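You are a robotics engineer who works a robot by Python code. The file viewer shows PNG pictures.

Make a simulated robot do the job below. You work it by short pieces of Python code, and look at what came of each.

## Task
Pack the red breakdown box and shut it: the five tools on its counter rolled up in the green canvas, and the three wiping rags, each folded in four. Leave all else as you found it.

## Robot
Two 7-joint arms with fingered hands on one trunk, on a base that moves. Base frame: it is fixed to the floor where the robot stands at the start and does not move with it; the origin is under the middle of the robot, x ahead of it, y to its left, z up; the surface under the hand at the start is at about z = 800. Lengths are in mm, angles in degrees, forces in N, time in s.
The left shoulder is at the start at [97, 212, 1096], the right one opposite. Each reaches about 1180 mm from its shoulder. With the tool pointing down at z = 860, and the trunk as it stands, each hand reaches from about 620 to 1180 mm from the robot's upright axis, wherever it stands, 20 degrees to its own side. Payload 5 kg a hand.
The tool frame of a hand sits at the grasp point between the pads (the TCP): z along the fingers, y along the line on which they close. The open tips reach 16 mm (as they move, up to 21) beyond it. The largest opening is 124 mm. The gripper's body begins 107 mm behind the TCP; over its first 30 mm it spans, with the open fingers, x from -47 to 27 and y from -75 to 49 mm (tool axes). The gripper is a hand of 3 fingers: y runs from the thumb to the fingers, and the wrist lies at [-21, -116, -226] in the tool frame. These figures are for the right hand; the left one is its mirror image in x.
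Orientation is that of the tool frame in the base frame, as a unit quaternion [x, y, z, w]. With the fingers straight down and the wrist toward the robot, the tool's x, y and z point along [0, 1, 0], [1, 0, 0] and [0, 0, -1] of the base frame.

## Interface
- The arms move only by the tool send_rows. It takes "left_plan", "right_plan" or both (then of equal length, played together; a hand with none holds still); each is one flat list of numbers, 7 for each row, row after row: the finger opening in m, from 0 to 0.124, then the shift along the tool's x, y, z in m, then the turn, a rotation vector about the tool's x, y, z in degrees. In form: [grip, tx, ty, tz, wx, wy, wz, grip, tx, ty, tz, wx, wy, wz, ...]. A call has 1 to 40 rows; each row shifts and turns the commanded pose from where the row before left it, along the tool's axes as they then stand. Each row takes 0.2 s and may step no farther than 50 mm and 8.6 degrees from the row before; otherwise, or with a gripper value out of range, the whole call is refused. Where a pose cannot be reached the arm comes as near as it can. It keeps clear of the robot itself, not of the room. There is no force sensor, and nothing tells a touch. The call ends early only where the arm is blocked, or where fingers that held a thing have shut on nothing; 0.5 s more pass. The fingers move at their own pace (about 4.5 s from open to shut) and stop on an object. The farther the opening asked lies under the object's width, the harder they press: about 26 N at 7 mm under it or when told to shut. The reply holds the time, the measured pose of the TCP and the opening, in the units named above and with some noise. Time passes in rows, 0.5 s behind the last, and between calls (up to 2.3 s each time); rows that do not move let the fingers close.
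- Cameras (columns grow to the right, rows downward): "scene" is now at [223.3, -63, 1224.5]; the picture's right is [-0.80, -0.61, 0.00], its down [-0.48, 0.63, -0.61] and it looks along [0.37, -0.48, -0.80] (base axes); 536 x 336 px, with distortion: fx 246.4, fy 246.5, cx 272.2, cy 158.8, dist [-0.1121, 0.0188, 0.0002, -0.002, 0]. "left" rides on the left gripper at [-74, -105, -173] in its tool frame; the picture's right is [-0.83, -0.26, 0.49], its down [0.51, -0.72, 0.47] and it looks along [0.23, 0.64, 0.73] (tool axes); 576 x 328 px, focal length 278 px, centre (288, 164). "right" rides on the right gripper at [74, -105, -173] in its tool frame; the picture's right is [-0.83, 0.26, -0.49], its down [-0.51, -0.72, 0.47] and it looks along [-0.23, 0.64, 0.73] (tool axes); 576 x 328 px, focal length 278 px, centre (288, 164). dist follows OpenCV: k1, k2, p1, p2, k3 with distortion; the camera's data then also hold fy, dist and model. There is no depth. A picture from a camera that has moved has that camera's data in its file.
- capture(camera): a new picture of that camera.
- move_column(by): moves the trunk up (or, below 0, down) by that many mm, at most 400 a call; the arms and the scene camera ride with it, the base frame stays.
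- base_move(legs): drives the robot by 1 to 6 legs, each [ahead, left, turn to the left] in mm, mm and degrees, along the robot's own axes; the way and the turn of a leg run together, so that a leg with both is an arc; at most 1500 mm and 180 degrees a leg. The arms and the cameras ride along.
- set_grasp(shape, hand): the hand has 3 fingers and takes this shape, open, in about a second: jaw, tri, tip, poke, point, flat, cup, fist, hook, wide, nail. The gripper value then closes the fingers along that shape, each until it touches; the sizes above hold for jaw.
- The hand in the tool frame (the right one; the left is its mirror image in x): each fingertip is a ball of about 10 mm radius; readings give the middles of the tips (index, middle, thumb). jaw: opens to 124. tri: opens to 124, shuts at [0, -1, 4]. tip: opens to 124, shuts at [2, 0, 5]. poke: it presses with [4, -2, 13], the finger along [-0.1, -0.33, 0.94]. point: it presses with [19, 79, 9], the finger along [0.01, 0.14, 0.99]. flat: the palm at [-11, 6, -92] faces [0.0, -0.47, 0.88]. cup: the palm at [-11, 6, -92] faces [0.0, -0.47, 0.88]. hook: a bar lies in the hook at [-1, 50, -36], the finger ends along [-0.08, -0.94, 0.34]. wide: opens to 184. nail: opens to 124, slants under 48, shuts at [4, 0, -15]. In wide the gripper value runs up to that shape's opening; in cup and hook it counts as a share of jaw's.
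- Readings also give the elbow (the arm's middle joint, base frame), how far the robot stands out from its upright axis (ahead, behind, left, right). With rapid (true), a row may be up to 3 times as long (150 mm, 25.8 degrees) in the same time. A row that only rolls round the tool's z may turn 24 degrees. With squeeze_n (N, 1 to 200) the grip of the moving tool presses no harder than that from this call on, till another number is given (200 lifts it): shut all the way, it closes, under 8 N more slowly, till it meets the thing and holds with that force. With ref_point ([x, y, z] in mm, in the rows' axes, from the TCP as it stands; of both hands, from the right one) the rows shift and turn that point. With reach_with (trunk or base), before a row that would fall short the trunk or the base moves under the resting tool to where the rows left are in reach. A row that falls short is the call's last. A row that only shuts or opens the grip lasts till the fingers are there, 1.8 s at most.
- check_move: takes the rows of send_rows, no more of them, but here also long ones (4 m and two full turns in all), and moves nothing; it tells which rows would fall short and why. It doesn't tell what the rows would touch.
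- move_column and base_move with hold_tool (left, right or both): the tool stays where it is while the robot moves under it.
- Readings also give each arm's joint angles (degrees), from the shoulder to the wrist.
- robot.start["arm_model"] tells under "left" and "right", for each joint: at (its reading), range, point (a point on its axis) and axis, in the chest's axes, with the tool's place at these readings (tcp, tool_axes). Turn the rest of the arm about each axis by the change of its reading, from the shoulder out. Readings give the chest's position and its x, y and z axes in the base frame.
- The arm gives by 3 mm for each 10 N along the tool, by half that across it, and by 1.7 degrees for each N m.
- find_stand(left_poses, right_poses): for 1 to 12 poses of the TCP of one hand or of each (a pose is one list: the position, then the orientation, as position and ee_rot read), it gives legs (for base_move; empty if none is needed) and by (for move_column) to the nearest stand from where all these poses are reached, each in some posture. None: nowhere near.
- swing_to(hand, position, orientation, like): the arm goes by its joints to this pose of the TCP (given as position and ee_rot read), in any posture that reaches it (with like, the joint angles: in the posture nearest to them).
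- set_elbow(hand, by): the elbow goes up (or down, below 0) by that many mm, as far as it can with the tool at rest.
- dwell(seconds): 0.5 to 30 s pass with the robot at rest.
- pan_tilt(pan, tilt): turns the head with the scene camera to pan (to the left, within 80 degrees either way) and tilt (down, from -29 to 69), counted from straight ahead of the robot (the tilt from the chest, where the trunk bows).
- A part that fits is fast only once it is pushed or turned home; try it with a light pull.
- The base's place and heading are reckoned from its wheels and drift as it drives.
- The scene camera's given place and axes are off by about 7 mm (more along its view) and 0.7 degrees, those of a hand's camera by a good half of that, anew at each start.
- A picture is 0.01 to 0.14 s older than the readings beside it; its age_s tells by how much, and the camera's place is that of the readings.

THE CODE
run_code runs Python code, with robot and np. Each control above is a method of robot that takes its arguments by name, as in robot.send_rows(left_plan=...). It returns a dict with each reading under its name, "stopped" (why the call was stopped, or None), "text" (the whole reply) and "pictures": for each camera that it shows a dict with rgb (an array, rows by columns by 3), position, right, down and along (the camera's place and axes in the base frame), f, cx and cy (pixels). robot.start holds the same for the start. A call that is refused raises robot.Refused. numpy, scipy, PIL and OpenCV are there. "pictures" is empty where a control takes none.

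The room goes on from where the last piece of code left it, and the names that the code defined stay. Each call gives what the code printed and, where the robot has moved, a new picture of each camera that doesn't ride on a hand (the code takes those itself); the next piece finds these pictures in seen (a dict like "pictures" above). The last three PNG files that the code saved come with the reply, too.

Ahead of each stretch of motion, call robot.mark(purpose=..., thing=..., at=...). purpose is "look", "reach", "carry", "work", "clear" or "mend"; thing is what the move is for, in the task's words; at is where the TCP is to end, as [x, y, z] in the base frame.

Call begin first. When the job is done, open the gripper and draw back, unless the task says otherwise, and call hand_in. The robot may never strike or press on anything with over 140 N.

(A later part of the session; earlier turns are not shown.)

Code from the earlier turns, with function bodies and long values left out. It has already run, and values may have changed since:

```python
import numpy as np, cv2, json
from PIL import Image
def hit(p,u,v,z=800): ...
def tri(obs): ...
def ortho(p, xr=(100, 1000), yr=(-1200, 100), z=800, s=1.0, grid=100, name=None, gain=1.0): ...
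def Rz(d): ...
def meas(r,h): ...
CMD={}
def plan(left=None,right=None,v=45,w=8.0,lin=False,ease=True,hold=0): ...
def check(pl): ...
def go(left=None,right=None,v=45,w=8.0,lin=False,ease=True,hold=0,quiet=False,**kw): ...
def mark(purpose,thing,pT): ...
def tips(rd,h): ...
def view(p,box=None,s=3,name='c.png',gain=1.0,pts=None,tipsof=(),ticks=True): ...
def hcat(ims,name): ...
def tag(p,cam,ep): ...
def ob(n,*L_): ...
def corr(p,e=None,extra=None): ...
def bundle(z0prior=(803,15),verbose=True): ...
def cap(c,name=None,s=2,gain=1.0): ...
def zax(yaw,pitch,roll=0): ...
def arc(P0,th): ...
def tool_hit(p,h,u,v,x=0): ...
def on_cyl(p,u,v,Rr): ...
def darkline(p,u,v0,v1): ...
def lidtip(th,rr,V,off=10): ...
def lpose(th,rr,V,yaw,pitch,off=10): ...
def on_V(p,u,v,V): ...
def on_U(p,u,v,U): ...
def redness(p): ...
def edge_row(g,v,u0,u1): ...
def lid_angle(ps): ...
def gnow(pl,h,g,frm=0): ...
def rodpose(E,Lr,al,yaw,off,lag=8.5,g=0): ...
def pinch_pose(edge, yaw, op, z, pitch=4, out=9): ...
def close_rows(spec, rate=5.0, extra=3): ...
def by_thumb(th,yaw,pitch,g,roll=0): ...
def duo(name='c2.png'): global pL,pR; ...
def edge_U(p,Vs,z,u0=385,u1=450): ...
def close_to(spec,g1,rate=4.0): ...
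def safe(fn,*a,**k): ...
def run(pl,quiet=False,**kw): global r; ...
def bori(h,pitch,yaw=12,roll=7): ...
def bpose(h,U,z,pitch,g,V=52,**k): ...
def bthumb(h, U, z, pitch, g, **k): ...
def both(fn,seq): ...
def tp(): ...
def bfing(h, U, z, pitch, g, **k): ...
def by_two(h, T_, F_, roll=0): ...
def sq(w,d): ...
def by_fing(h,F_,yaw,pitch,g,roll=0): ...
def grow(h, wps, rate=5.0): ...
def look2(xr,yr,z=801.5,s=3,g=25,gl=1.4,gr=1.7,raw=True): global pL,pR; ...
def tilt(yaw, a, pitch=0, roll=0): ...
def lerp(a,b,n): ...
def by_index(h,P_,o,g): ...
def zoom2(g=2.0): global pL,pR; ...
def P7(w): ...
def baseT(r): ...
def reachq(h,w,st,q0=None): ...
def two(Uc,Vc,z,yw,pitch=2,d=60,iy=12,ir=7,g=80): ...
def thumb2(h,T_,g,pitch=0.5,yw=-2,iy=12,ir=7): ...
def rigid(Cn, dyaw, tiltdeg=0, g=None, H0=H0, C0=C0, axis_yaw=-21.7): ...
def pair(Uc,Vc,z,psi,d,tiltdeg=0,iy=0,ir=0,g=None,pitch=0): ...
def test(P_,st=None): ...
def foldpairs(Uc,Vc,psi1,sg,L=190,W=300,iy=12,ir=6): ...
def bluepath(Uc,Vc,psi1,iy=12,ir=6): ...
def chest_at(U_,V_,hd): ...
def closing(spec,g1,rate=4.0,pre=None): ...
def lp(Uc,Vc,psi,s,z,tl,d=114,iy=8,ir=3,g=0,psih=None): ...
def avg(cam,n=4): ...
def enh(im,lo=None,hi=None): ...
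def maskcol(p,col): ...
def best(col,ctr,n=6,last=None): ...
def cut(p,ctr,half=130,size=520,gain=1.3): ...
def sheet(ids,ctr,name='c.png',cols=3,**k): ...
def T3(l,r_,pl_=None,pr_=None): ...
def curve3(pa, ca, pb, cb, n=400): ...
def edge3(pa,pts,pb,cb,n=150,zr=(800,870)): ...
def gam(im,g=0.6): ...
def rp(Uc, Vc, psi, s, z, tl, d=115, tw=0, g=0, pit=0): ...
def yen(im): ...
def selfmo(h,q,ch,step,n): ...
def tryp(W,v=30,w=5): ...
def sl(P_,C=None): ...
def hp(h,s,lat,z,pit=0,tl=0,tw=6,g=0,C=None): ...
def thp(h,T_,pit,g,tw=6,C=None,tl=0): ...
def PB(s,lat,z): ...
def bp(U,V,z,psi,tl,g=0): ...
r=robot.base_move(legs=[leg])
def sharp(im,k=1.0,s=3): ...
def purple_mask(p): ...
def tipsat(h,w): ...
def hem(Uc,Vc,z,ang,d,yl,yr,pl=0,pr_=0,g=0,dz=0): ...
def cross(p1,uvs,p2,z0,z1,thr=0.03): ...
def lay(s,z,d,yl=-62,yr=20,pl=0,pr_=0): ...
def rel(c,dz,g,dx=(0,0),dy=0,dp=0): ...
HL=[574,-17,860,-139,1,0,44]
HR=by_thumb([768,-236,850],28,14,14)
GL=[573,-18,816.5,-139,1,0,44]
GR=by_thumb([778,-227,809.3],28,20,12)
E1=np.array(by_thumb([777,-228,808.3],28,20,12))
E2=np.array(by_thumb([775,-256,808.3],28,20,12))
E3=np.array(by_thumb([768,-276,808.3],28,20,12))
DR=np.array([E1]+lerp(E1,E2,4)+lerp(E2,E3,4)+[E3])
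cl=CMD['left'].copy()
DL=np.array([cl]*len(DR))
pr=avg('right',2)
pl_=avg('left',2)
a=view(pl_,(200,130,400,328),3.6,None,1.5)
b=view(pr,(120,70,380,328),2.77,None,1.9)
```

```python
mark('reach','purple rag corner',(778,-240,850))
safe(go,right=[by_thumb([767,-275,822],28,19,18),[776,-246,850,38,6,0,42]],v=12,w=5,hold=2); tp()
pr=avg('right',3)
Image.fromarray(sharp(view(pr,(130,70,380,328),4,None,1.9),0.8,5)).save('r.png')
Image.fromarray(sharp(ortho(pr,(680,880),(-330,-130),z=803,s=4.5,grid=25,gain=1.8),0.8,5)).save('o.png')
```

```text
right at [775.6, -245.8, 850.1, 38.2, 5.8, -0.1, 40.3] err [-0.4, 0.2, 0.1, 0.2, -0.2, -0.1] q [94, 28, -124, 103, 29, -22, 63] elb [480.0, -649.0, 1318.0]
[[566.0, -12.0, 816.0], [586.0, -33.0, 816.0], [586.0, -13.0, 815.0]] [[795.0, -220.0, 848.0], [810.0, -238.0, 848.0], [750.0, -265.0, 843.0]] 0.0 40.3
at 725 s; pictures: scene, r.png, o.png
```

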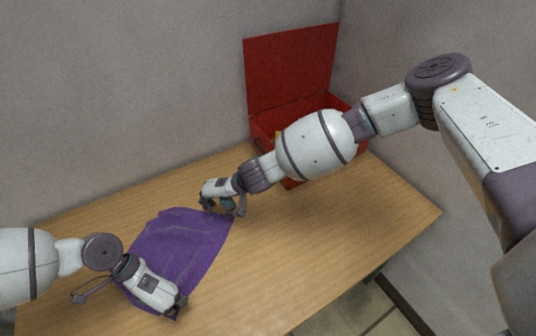

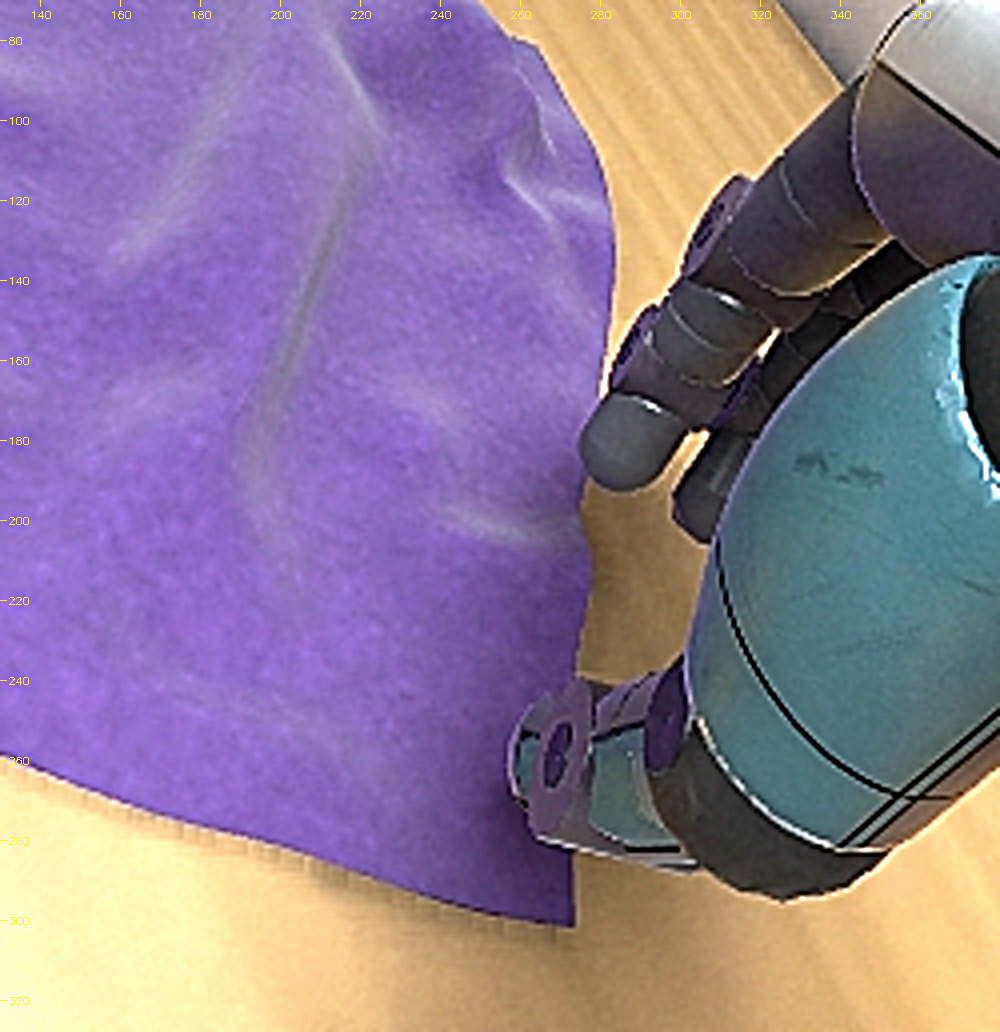

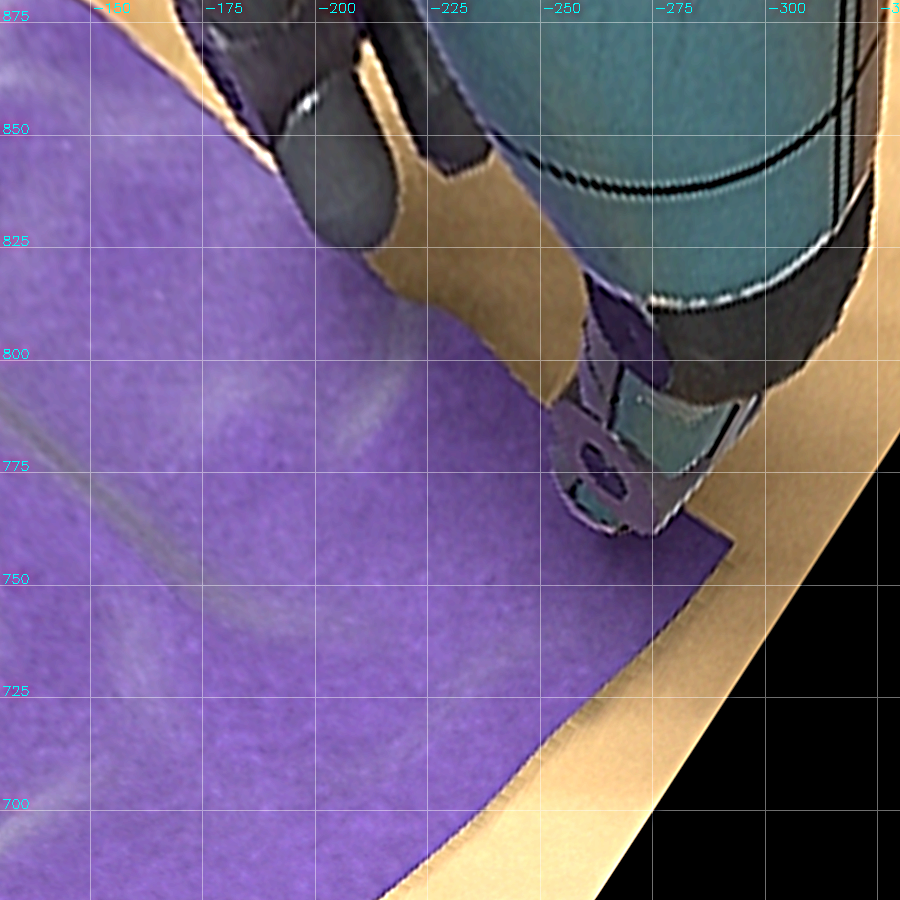

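```python
GR=[765,-239,812.3,43,1,0,44]
mark('reach','purple rag corner',GR[:3])
safe(go,right=[[765.5,-239.5,826,43,1,0,44],GR],v=[14,6],w=5,hold=1); tp()
e=meas(r,'right')[2]-CMD['right'][2]
if 1.8<e<4.5:
    c=CMD['right'].copy(); c[6]=0
    safe(run,{'right':np.array([c]*9)}); tp()
pr=avg('right',2)
Image.fromarray(view(pr,(180,130,380,328),4,None,1.9)).save('h.png')
```

```text
right at [764.6, -238.9, 814.6, 43.1, 0.8, 0.0, 43.6] err [-0.4, 0.1, 2.3, 0.1, -0.2, 0.0] q [96, 22, -131, 99, 35, -18, 59] elb [513.0, -614.0, 1333.0]
[[566.0, -12.0, 816.0], [586.0, -33.0, 816.0], [586.0, -13.0, 815.0]] [[782.0, -211.0, 810.0], [798.0, -227.0, 810.0], [742.0, -262.0, 810.0]] 0.0 43.6
right at [764.8, -239.3, 814.8, 43.2, 0.8, -0.2, 0.0] err [-0.2, -0.3, 2.5, 0.2, -0.2, -0.2] q [96, 22, -132, 99, 35, -18, 59] elb [514.0, -612.0, 1334.0]
[[566.0, -12.0, 816.0], [586.0, -33.0, 816.0], [586.0, -13.0, 815.0]] [[761.0, -229.0, 810.0], [778.0, -248.0, 812.0], [755.0, -247.0, 810.0]] 0.0 0.0
at 731 s; pictures: scene, h.png
```

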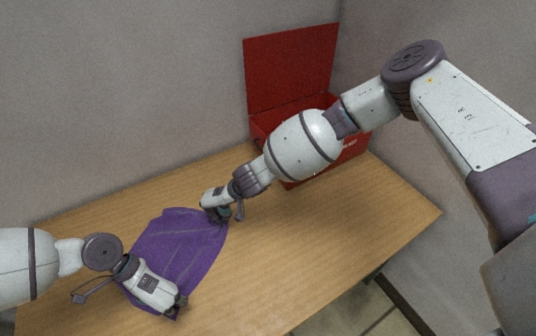

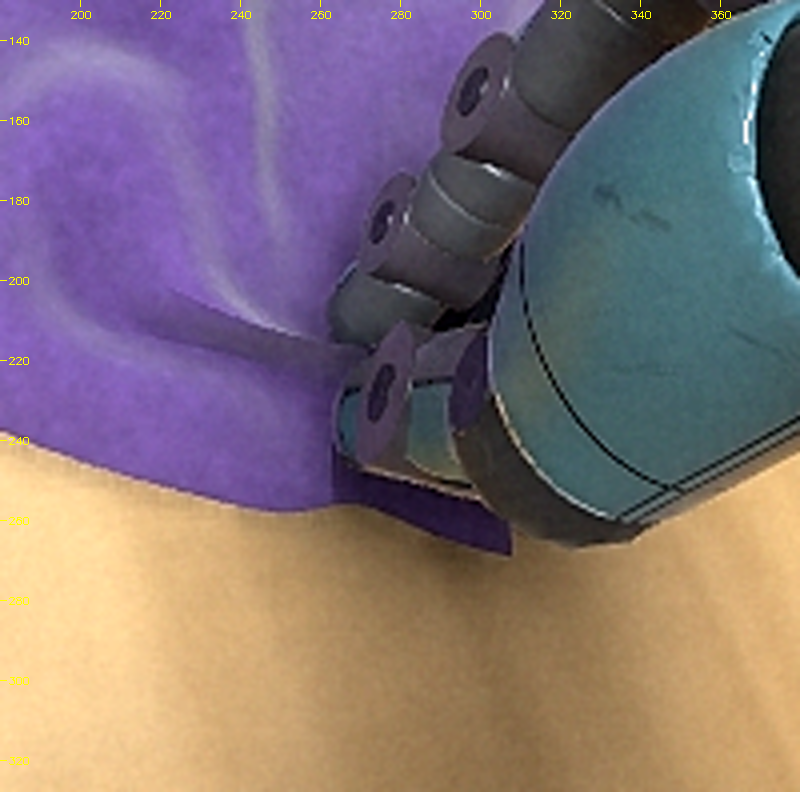

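```python
HA=-40.; B0=np.array([730,-135.]); ev=np.array([np.cos(np.radians(HA+90)),np.sin(np.radians(HA+90))])
def fp(s,z,d=145,tl=0,g=0,ha=None,c=None,tw=3):
    ha=HA if ha is None else ha; c=(B0+ev*s) if c is None else np.array(c,float)
    e=Rz(ha)@[d,0,0]
    return dict(left=[c[0]-e[0],c[1]-e[1],z+4,ha-90,-tl,0,g],right=[c[0]+e[0],c[1]+e[1],z,ha+90-tw,tl,0,g])
Wl=[fp(0,880,145,ha=-48,c=(680,-128),tw=0),fp(0,990,145,ha=-44,c=(692,-150),tw=2),fp(-55,1095)]
Wf=[fp(-20,1060),fp(60,1020),fp(150,980),fp(200,950),fp(150,935),fp(80,890),fp(35,830)]
for w_ in Wl+Wf: print(test(w_))
tryp(Wl+Wf,30,5)
C2=B0+ev*75
for ps_ in (-40,):
    P2=pair(C2[0],C2[1],814,ps_,45,0,14,8.5,84); print(test(P2),P2)
```

```text
l J4 124 J6 -53 J7 -78 e0,0 elbV 433  r J4 103 J6 -33 J7 29 e0,0 elbV -657
  l J4 131 J6 -59 J7 -66 e0,0 elbV 438  r J4 105 J6 -39 J7 18 e0,0 elbV -675
  l J4 135 J6 -63 J7 -53 e0,0 elbV 427  r J4 106 J6 -45 J7 6 e0,0 elbV -689
  l J4 132 J6 -63 J7 -60 e0,0 elbV 442  r J4 102 J6 -43 J7 7 e0,0 elbV -664
  l J4 124 J6 -65 J7 -74 e0,0 elbV 466  r J4 91 J6 -41 J7 8 e0,0 elbV -599
  l J4 113 J6 -69 J7 -87 e0,0 elbV 476  r J4 76 J6 -39 J7 4 e0,0 elbV -515
  l J4 106 J6 -70 J7 -95 e0,0 elbV 475  r J4 66 J6 -39 J7 -1 e0,0 elbV -458
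  l J4 111 J6 -65 J7 -90 e0,0 elbV 469  r J4 74 J6 -36 J7 3 e0,0 elbV -505
  l J4 115 J6 -57 J7 -84 e0,0 elbV 448  r J4 81 J6 -30 J7 7 e0,0 elbV -555
  l J4 114 J6 -49 J7 -81 e0,0 elbV 421  r J4 83 J6 -22 J7 9 e0,0 elbV -570
28 every row is in reach
  l J4 106 J6 -24 J7 14 e0,0 elbV 414  r J4 103 J6 -84 J7 108 e0,0 elbV -523 {'left': [np.float64(807.1345131623848), np.float64(-43.07466682572262), np.float64(818.0), np.float64(-54.0), np.float64(-3.1805546814635168e-15), np.float64(-8.49999999999998), 84], 'right': [np.float64(749.2836282905962), np.float64(-112.01866670643065), np.float64(814.0), np.float64(-26.000000000000004), np.float64(-1.5902773407317584e-15), np.float64(8.500000000000005), 84]}
at 731 s; pictures: scene
```

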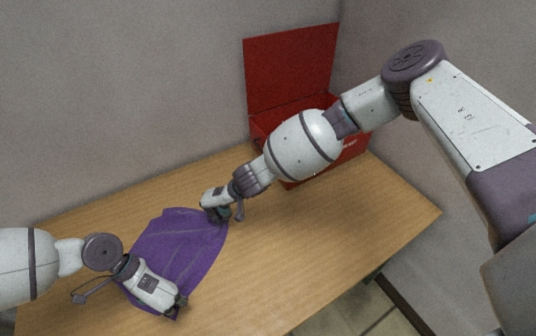

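```python
mark('carry','purple rag',Wl[-1]['right'][:3])
safe(run,plan(left=[w_['left'] for w_ in Wl],right=[w_['right'] for w_ in Wl],v=24,w=5,hold=3)); tp()
ps=avg('scene',3); pl_=cap('left'); pr=cap('right')
Image.fromarray(np.hstack([view(pl_,(0,0,476,328),1.8,None,1.4),view(pr,(0,0,476,328),1.8,None,1.7)])).save('h.png')
Image.fromarray(sharp(view(ps,(40,110,300,336),4.2,None,1.5),0.8,6)).save('s.png')
```

```text
left at [583.7, -82.7, 1099.1, -129.7, -0.1, 0.4, 0.0] err [0.1, 1.2, 0.1, 0.3, -0.1, 0.4] q [105, 69, -106, 136, 115, -57, -56] elb [601.0, 425.0, 1390.0]
right at [805.6, -269.5, 1095.1, 47.1, -0.4, 0.2, 0.0] err [-0.1, 0.9, 0.1, 0.1, -0.4, 0.2] q [122, 27, -127, 106, 104, -24, 3] elb [460.0, -637.0, 1529.0]
[[573.0, -77.0, 1096.0], [596.0, -94.0, 1095.0], [593.0, -75.0, 1095.0]] [[802.0, -259.0, 1090.0], [819.0, -277.0, 1092.0], [796.0, -278.0, 1091.0]] 0.0 0.0
at 737 s; pictures: scene, h.png, s.png
```

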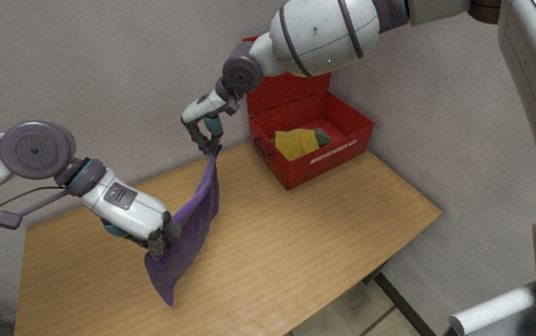

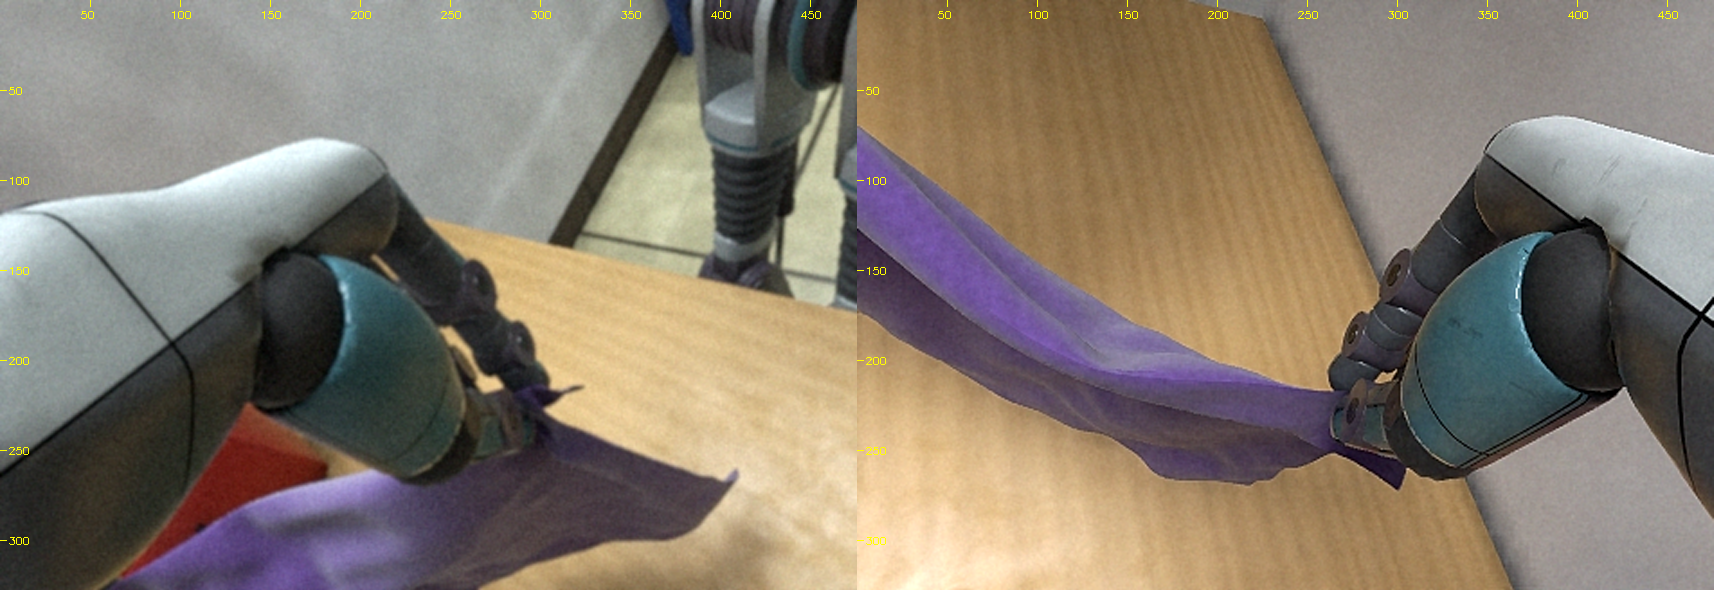

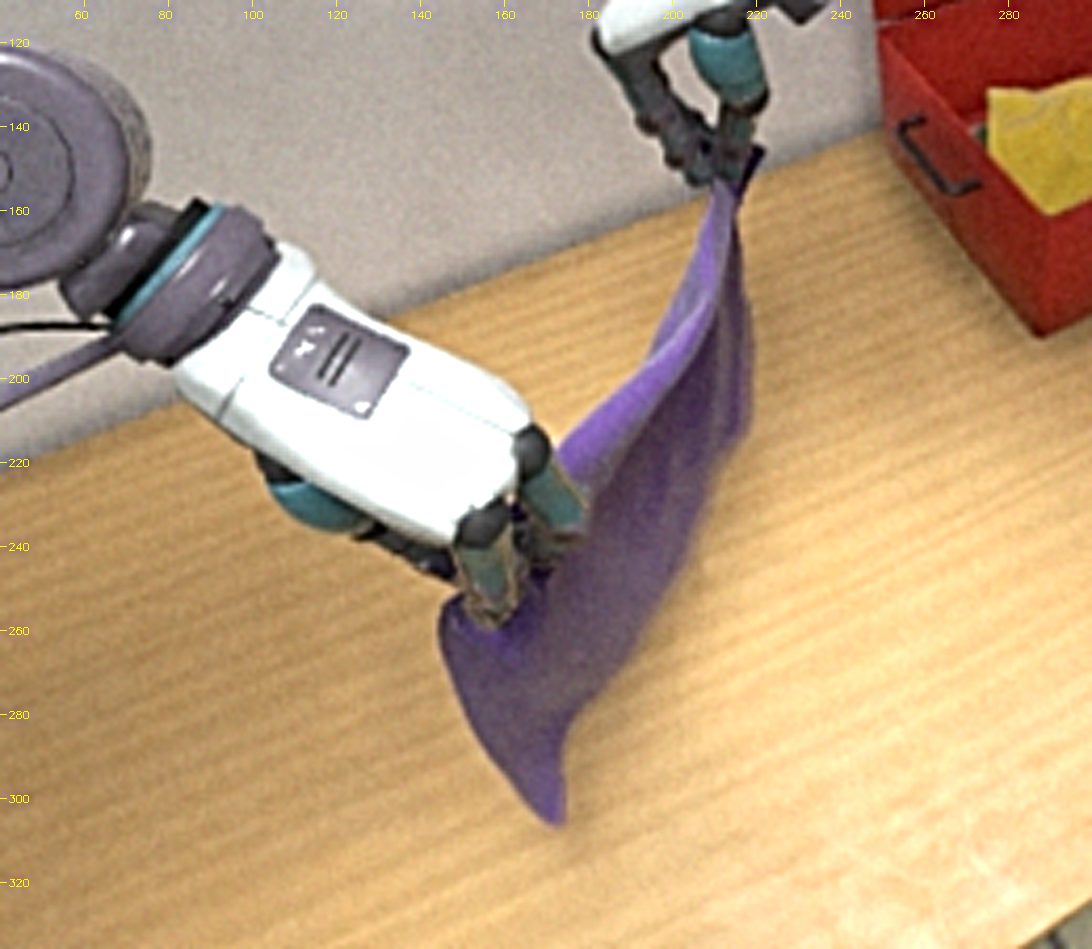

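```python
ps=avg('scene',3); pl_=cap('left'); pr=cap('right')
Image.fromarray(np.hstack([view(pl_,(200,150,476,328),3,None,1.5),view(pr,(50,150,326,328),3,None,1.8)])).save('h.png')
Image.fromarray(sharp(view(ps,(120,140,240,320),5,None,1.5),0.8,6)).save('s.png')
print('LL',tri([(ps,173,306),(pl_,408,262)]))
cross(pr,[(5,176),(50,202),(100,228),(150,250),(180,264),(215,268),(240,260)],ps,780,1000)
```

```text
LL (array([548.6948908 , -36.82844803, 888.36568945]), [0.8, 0.8])
(5, 176) [[631.0, -123.0, 923.0]]
(50, 202) [[661.0, -150.0, 905.0]]
(100, 228) [[698.0, -204.0, 951.0], [698.0, -206.0, 956.0], [697.0, -207.0, 962.0]]
(150, 250) [[746.0, -225.0, 883.0]]
(180, 264) []
(215, 268) []
(240, 260) [[841.0, -275.0, 908.0]]
at 737 s; pictures: h.png, s.png
```

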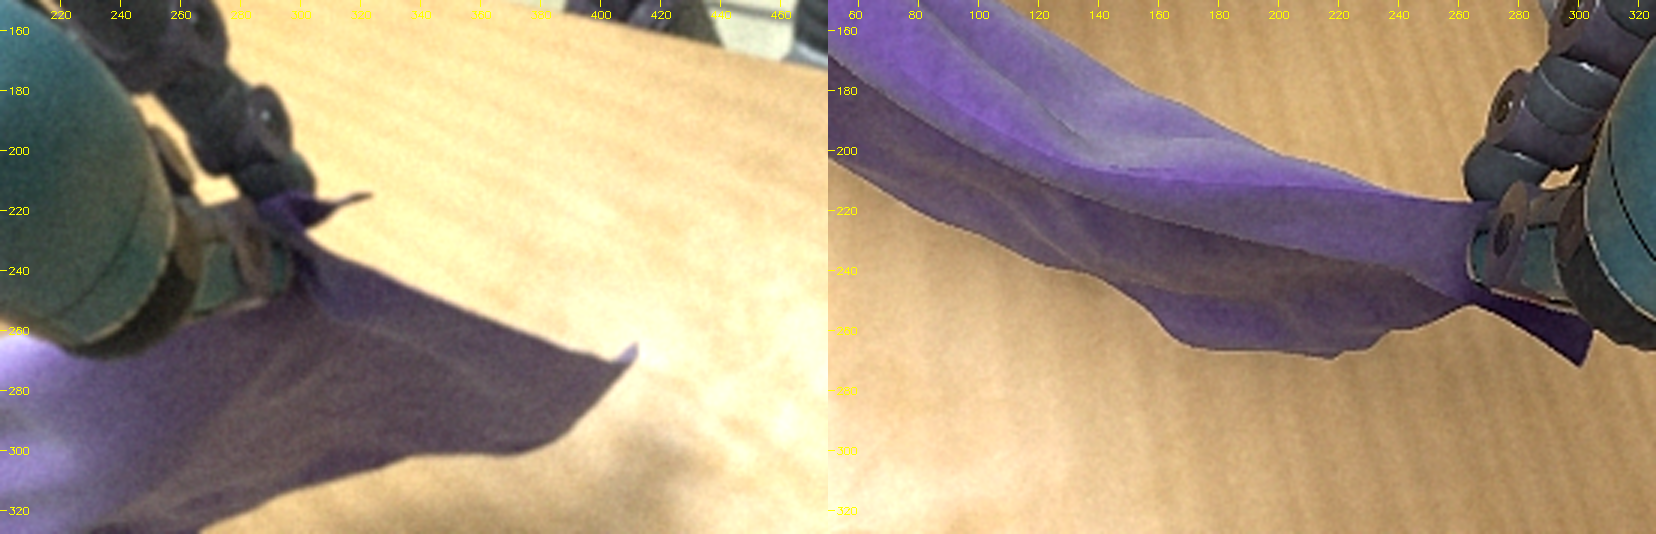

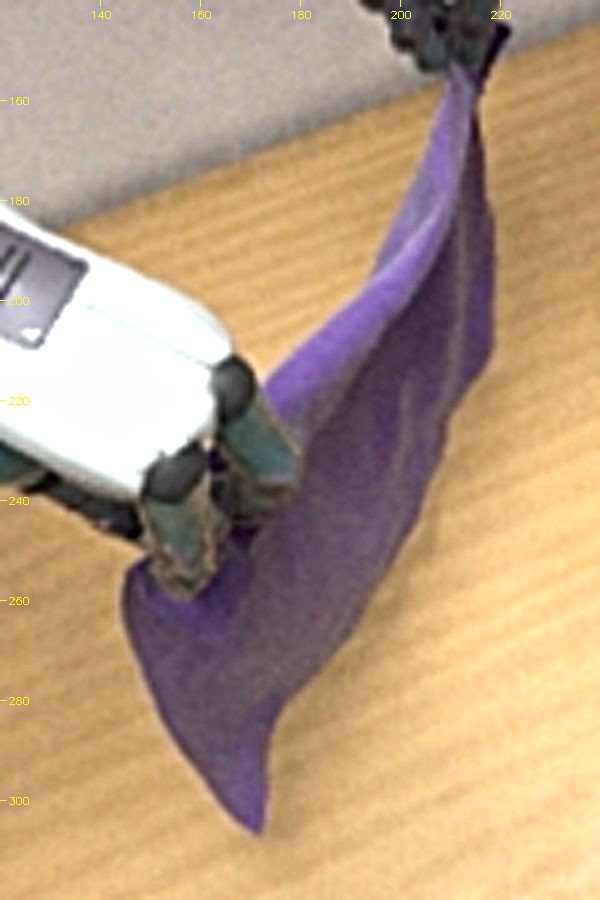

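```python
Wf=[fp(-48,1035,146.5),fp(30,1000,147),fp(130,940,147),fp(205,875,147)]
pl=tryp(Wf,22,5)
mark('work','purple rag, first fold',Wf[-1]['right'][:3])
safe(run,plan(left=[w_['left'] for w_ in Wf],right=[w_['right'] for w_ in Wf],v=22,w=5,hold=1)); tp()
ps=avg('scene',6); pl_=avg('left',2); pr=avg('right',2)
Image.fromarray(np.hstack([view(pl_,(0,0,476,328),1.8,None,1.3),view(pr,(0,0,476,328),1.8,None,1.6)])).save('h.png')
Image.fromarray(sharp(ortho(ps,(520,1020),(-330,190),z=802,s=2,grid=50,gain=1.4),0.8,6)).save('o.png')
```

```text
18 every row is in reach
left at [748.8, 117.0, 878.4, -129.7, -0.0, 0.3, 0.0] err [-0.3, 0.5, -0.6, 0.3, -0.0, 0.3] q [90, 74, -114, 101, 124, -60, -103] elb [566.0, 455.0, 1335.0]
right at [973.3, -71.7, 874.6, 47.3, -0.2, 0.0, 0.0] err [-1.0, 0.7, -0.4, 0.3, -0.2, 0.0] q [89, -2, -113, 59, 98, -29, -7] elb [594.0, -423.0, 1280.0]
[[738.0, 123.0, 875.0], [761.0, 106.0, 875.0], [758.0, 125.0, 874.0]] [[969.0, -62.0, 870.0], [987.0, -79.0, 871.0], [964.0, -80.0, 870.0]] 0.0 0.0
at 741 s; pictures: scene, h.png, o.png
```

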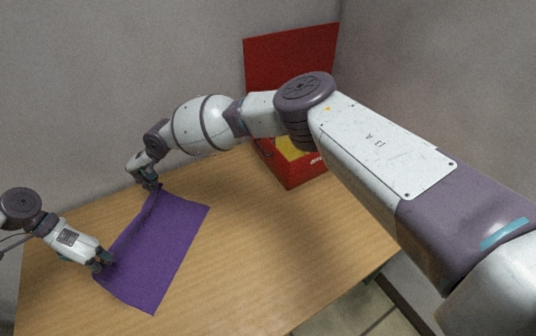

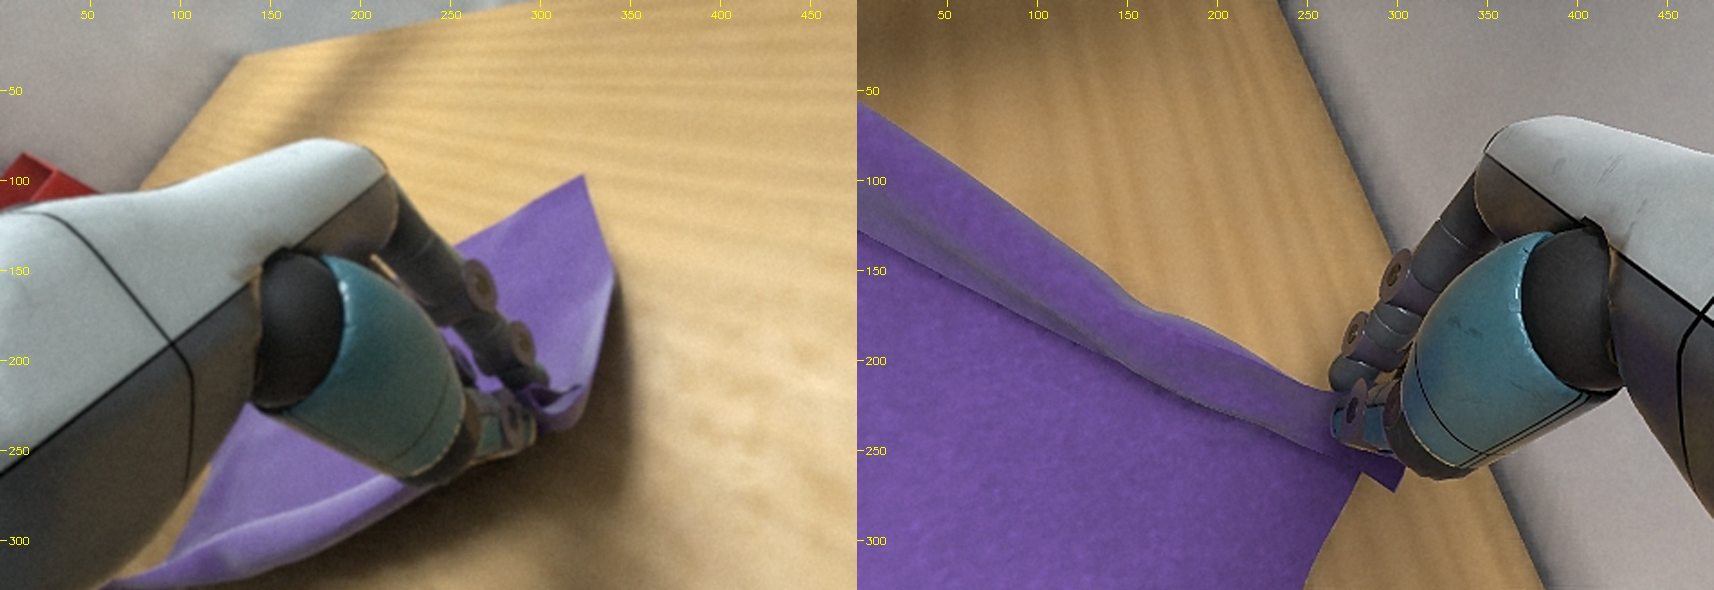

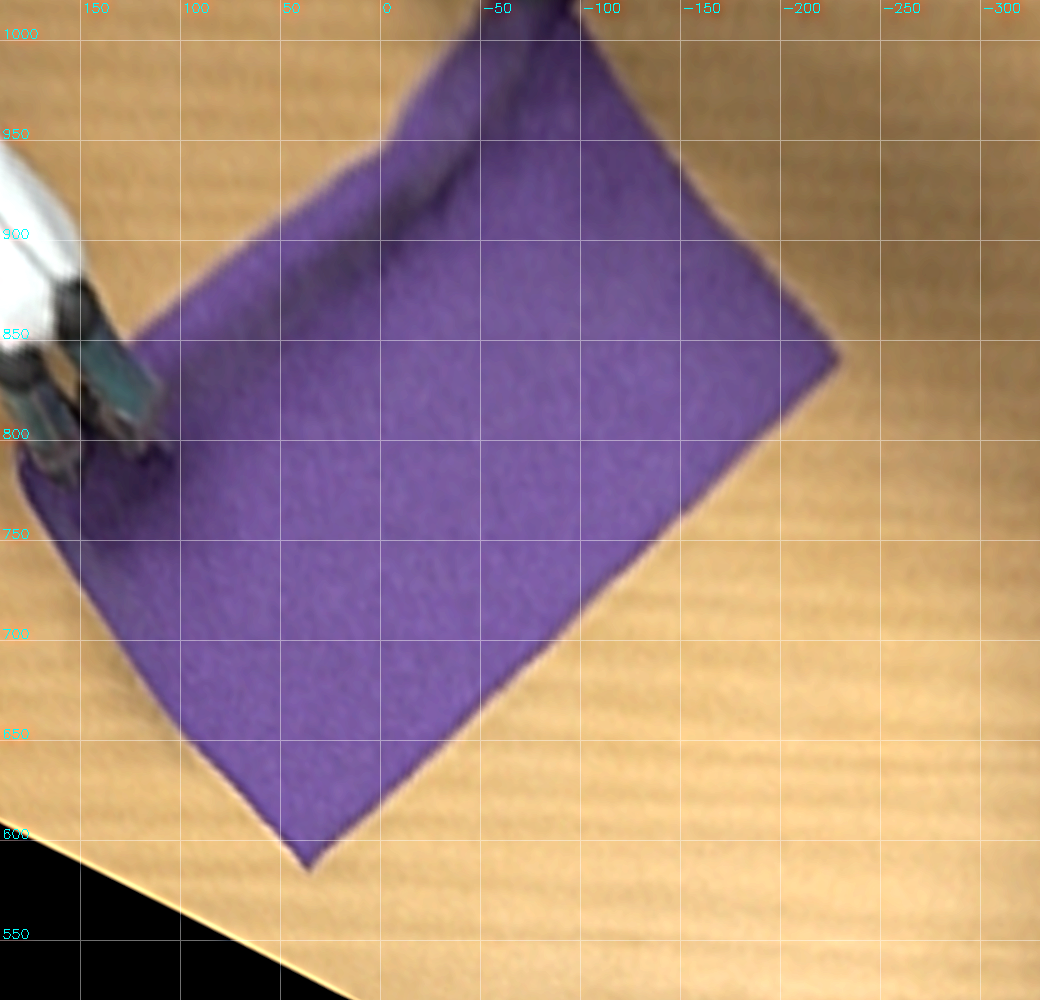

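```python
BL=hit(pl_,324,97,805.5)[:2]; print('BL left cam',BL)
BL=np.array([585,35.]); BR=np.array([842,-230.])
hv=(BR-BL)/np.linalg.norm(BR-BL); e2=np.array([-hv[1],hv[0]]); ha=np.degrees(np.arctan2(hv[1],hv[0])); print(ha,e2)
def f2(sl_,sr,z,il,ir_,g=0,tl=0):
    a=BL+e2*sl_+hv*il; b=BR+e2*sr-hv*ir_
    return dict(left=[a[0],a[1],z+4,ha-90,tl,0,g],right=[b[0],b[1],z,ha+88,-tl,0,g])
Wf=[f2(140,150,895,38,29),f2(100,103,884,28,33),f2(66,67,858,24,34),f2(46,46,830,23,34)]
pl=tryp(Wf,16,5)
mark('work','purple rag, first fold',Wf[-1]['right'][:3])
safe(run,plan(left=[w_['left'] for w_ in Wf],right=[w_['right'] for w_ in Wf],v=16,w=5,hold=1)); tp()
ps=avg('scene',6); pl_=avg('left',2); pr=avg('right',2)
Image.fromarray(np.hstack([view(pl_,(176,100,426,328),3.4,None,1.5),view(pr,(126,100,376,328),3.4,None,1.8)])).save('h.png')
Image.fromarray(sharp(ortho(ps,(520,1020),(-330,190),z=802,s=2,grid=50,gain=1.4),0.8,6)).save('o.png')
```

```text
BL left cam [582.86235795  33.76256264]
-45.87802749947289 [0.71785937 0.69618814]
13 every row is in reach
left at [634.1, 50.2, 833.8, -135.6, 0.3, 0.2, 0.0] err [0.1, -0.4, -0.2, 0.3, 0.3, 0.2] q [85, 71, -118, 114, 113, -49, -95] elb [576.0, 443.0, 1316.0]
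right at [850.6, -172.8, 829.5, 42.4, -0.1, 0.3, 0.0] err [-0.8, 0.7, -0.5, 0.3, -0.1, 0.3] q [88, 16, -116, 86, 63, -26, 27] elb [535.0, -564.0, 1274.0]
[[624.0, 57.0, 830.0], [645.0, 37.0, 830.0], [644.0, 57.0, 829.0]] [[847.0, -162.0, 825.0], [861.0, -184.0, 828.0], [841.0, -181.0, 825.0]] 0.0 0.0
at 745 s; pictures: scene, h.png, o.png
```

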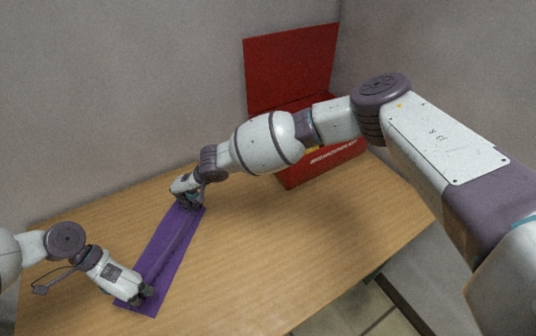

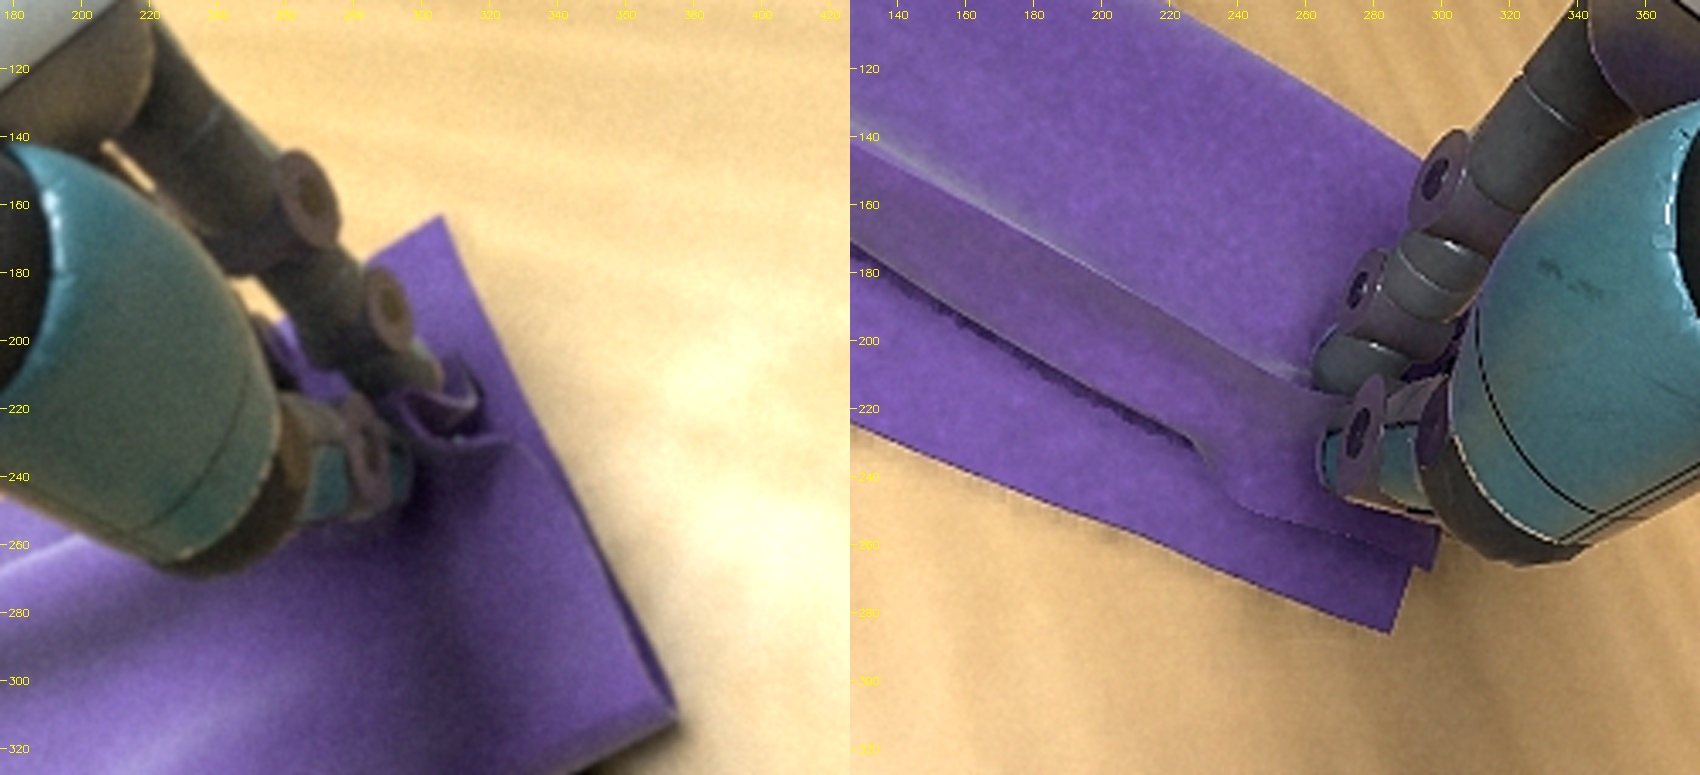

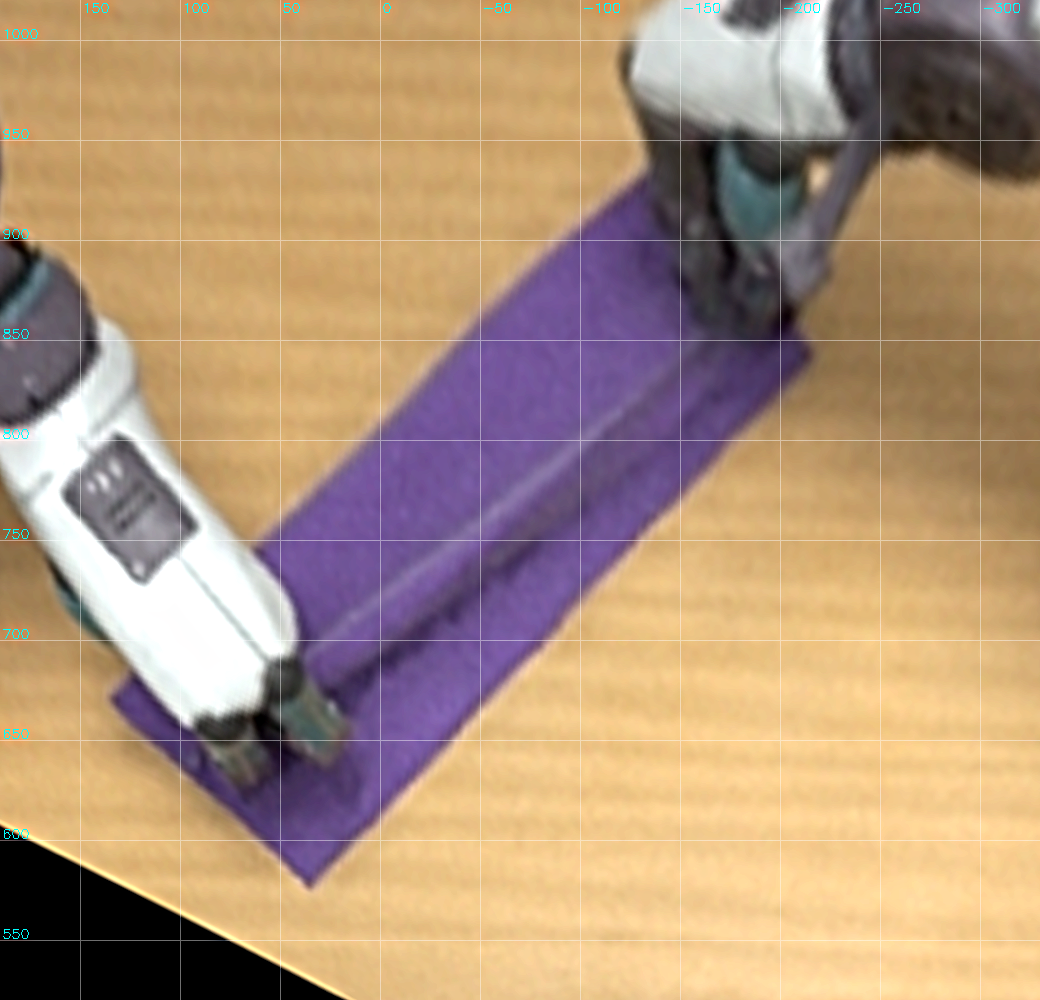

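```python
bl=hit(pl_,306,163,805.5)[:2]; br=hit(pr,285,286,802)[:2]; print(bl,br,np.linalg.norm(bl-br))
BL,BR=bl,br
hv=(BR-BL)/np.linalg.norm(BR-BL); e2=np.array([-hv[1],hv[0]]); ha=np.degrees(np.arctan2(hv[1],hv[0])); print(ha)
def sq(X): d=np.array(X[:2])-BL; return [round(float(d@e2)),round(float(d@hv))]
print('hands',sq(CMD['left']),sq(CMD['right']))
print('fold L',sq(hit(pl_,375,312,812)),'fold R',[sq(hit(pr,u,v,808)) for u,v in [(222,100),(290,144)]])
print('top hem',[(sq(hit(pr,u,v,806)),sq(hit(pr,u,v,816))) for u,v in [(130,172),(180,203),(228,230),(245,251),(297,268)]])
print('bottom hem',[sq(hit(pr,u,v,802)) for u,v in [(130,225),(200,252)]])
```

```text
[571.90798877  31.66755987] [ 840.47282857 -217.14361067] 366.10663987298807
-42.81348115198877
hands [56, 33] [39, 344]
fold L [133, 1] fold R [[135, 263], [127, 339]]
top hem [([33, 233], [29, 235]), ([27, 271], [22, 271]), ([22, 310], [18, 308]), ([12, 327], [8, 324]), ([15, 371], [11, 366])]
bottom hem [[2, 250], [2, 298]]
at 745 s; pictures: none, as the robot has not moved
```

```python
Wf=[f2(40,33,834,27,24,tl=7),f2(26,27,830,24,25,tl=12),f2(29,30,819,24,25,tl=12)]
mark('work','purple rag, first fold',Wf[-1]['right'][:3])
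safe(run,plan(left=[w_['left'] for w_ in Wf],right=[w_['right'] for w_ in Wf],v=9,w=4,hold=1)); tp()
ps=avg('scene',6); pl_=avg('left',2); pr=avg('right',2)
Image.fromarray(np.hstack([view(pl_,(176,100,426,328),3.4,None,1.5),view(pr,(76,100,326,328),3.4,None,1.8)])).save('h.png')
Image.fromarray(sharp(ortho(ps,(520,1020),(-330,190),z=802,s=2,grid=50,gain=1.4),0.8,6)).save('o.png')
```

```text
left at [609.8, 35.1, 823.8, -132.7, 12.5, 0.2, 0.0] err [0.6, -1.5, 0.8, 0.1, 0.5, 0.2] q [78, 71, -114, 110, 130, -50, -108] elb [571.0, 443.0, 1297.0]
right at [841.4, -177.0, 819.2, 45.2, -12.3, 0.2, 0.0] err [-1.2, 1.2, 0.2, 0.1, -0.3, 0.2] q [90, 11, -118, 80, 80, -36, 13] elb [559.0, -527.0, 1287.0]
[[599.0, 41.0, 821.0], [621.0, 22.0, 820.0], [619.0, 42.0, 817.0]] [[835.0, -167.0, 814.0], [853.0, -188.0, 818.0], [833.0, -185.0, 818.0]] 0.0 0.0
at 746 s; pictures: scene, h.png, o.png
```

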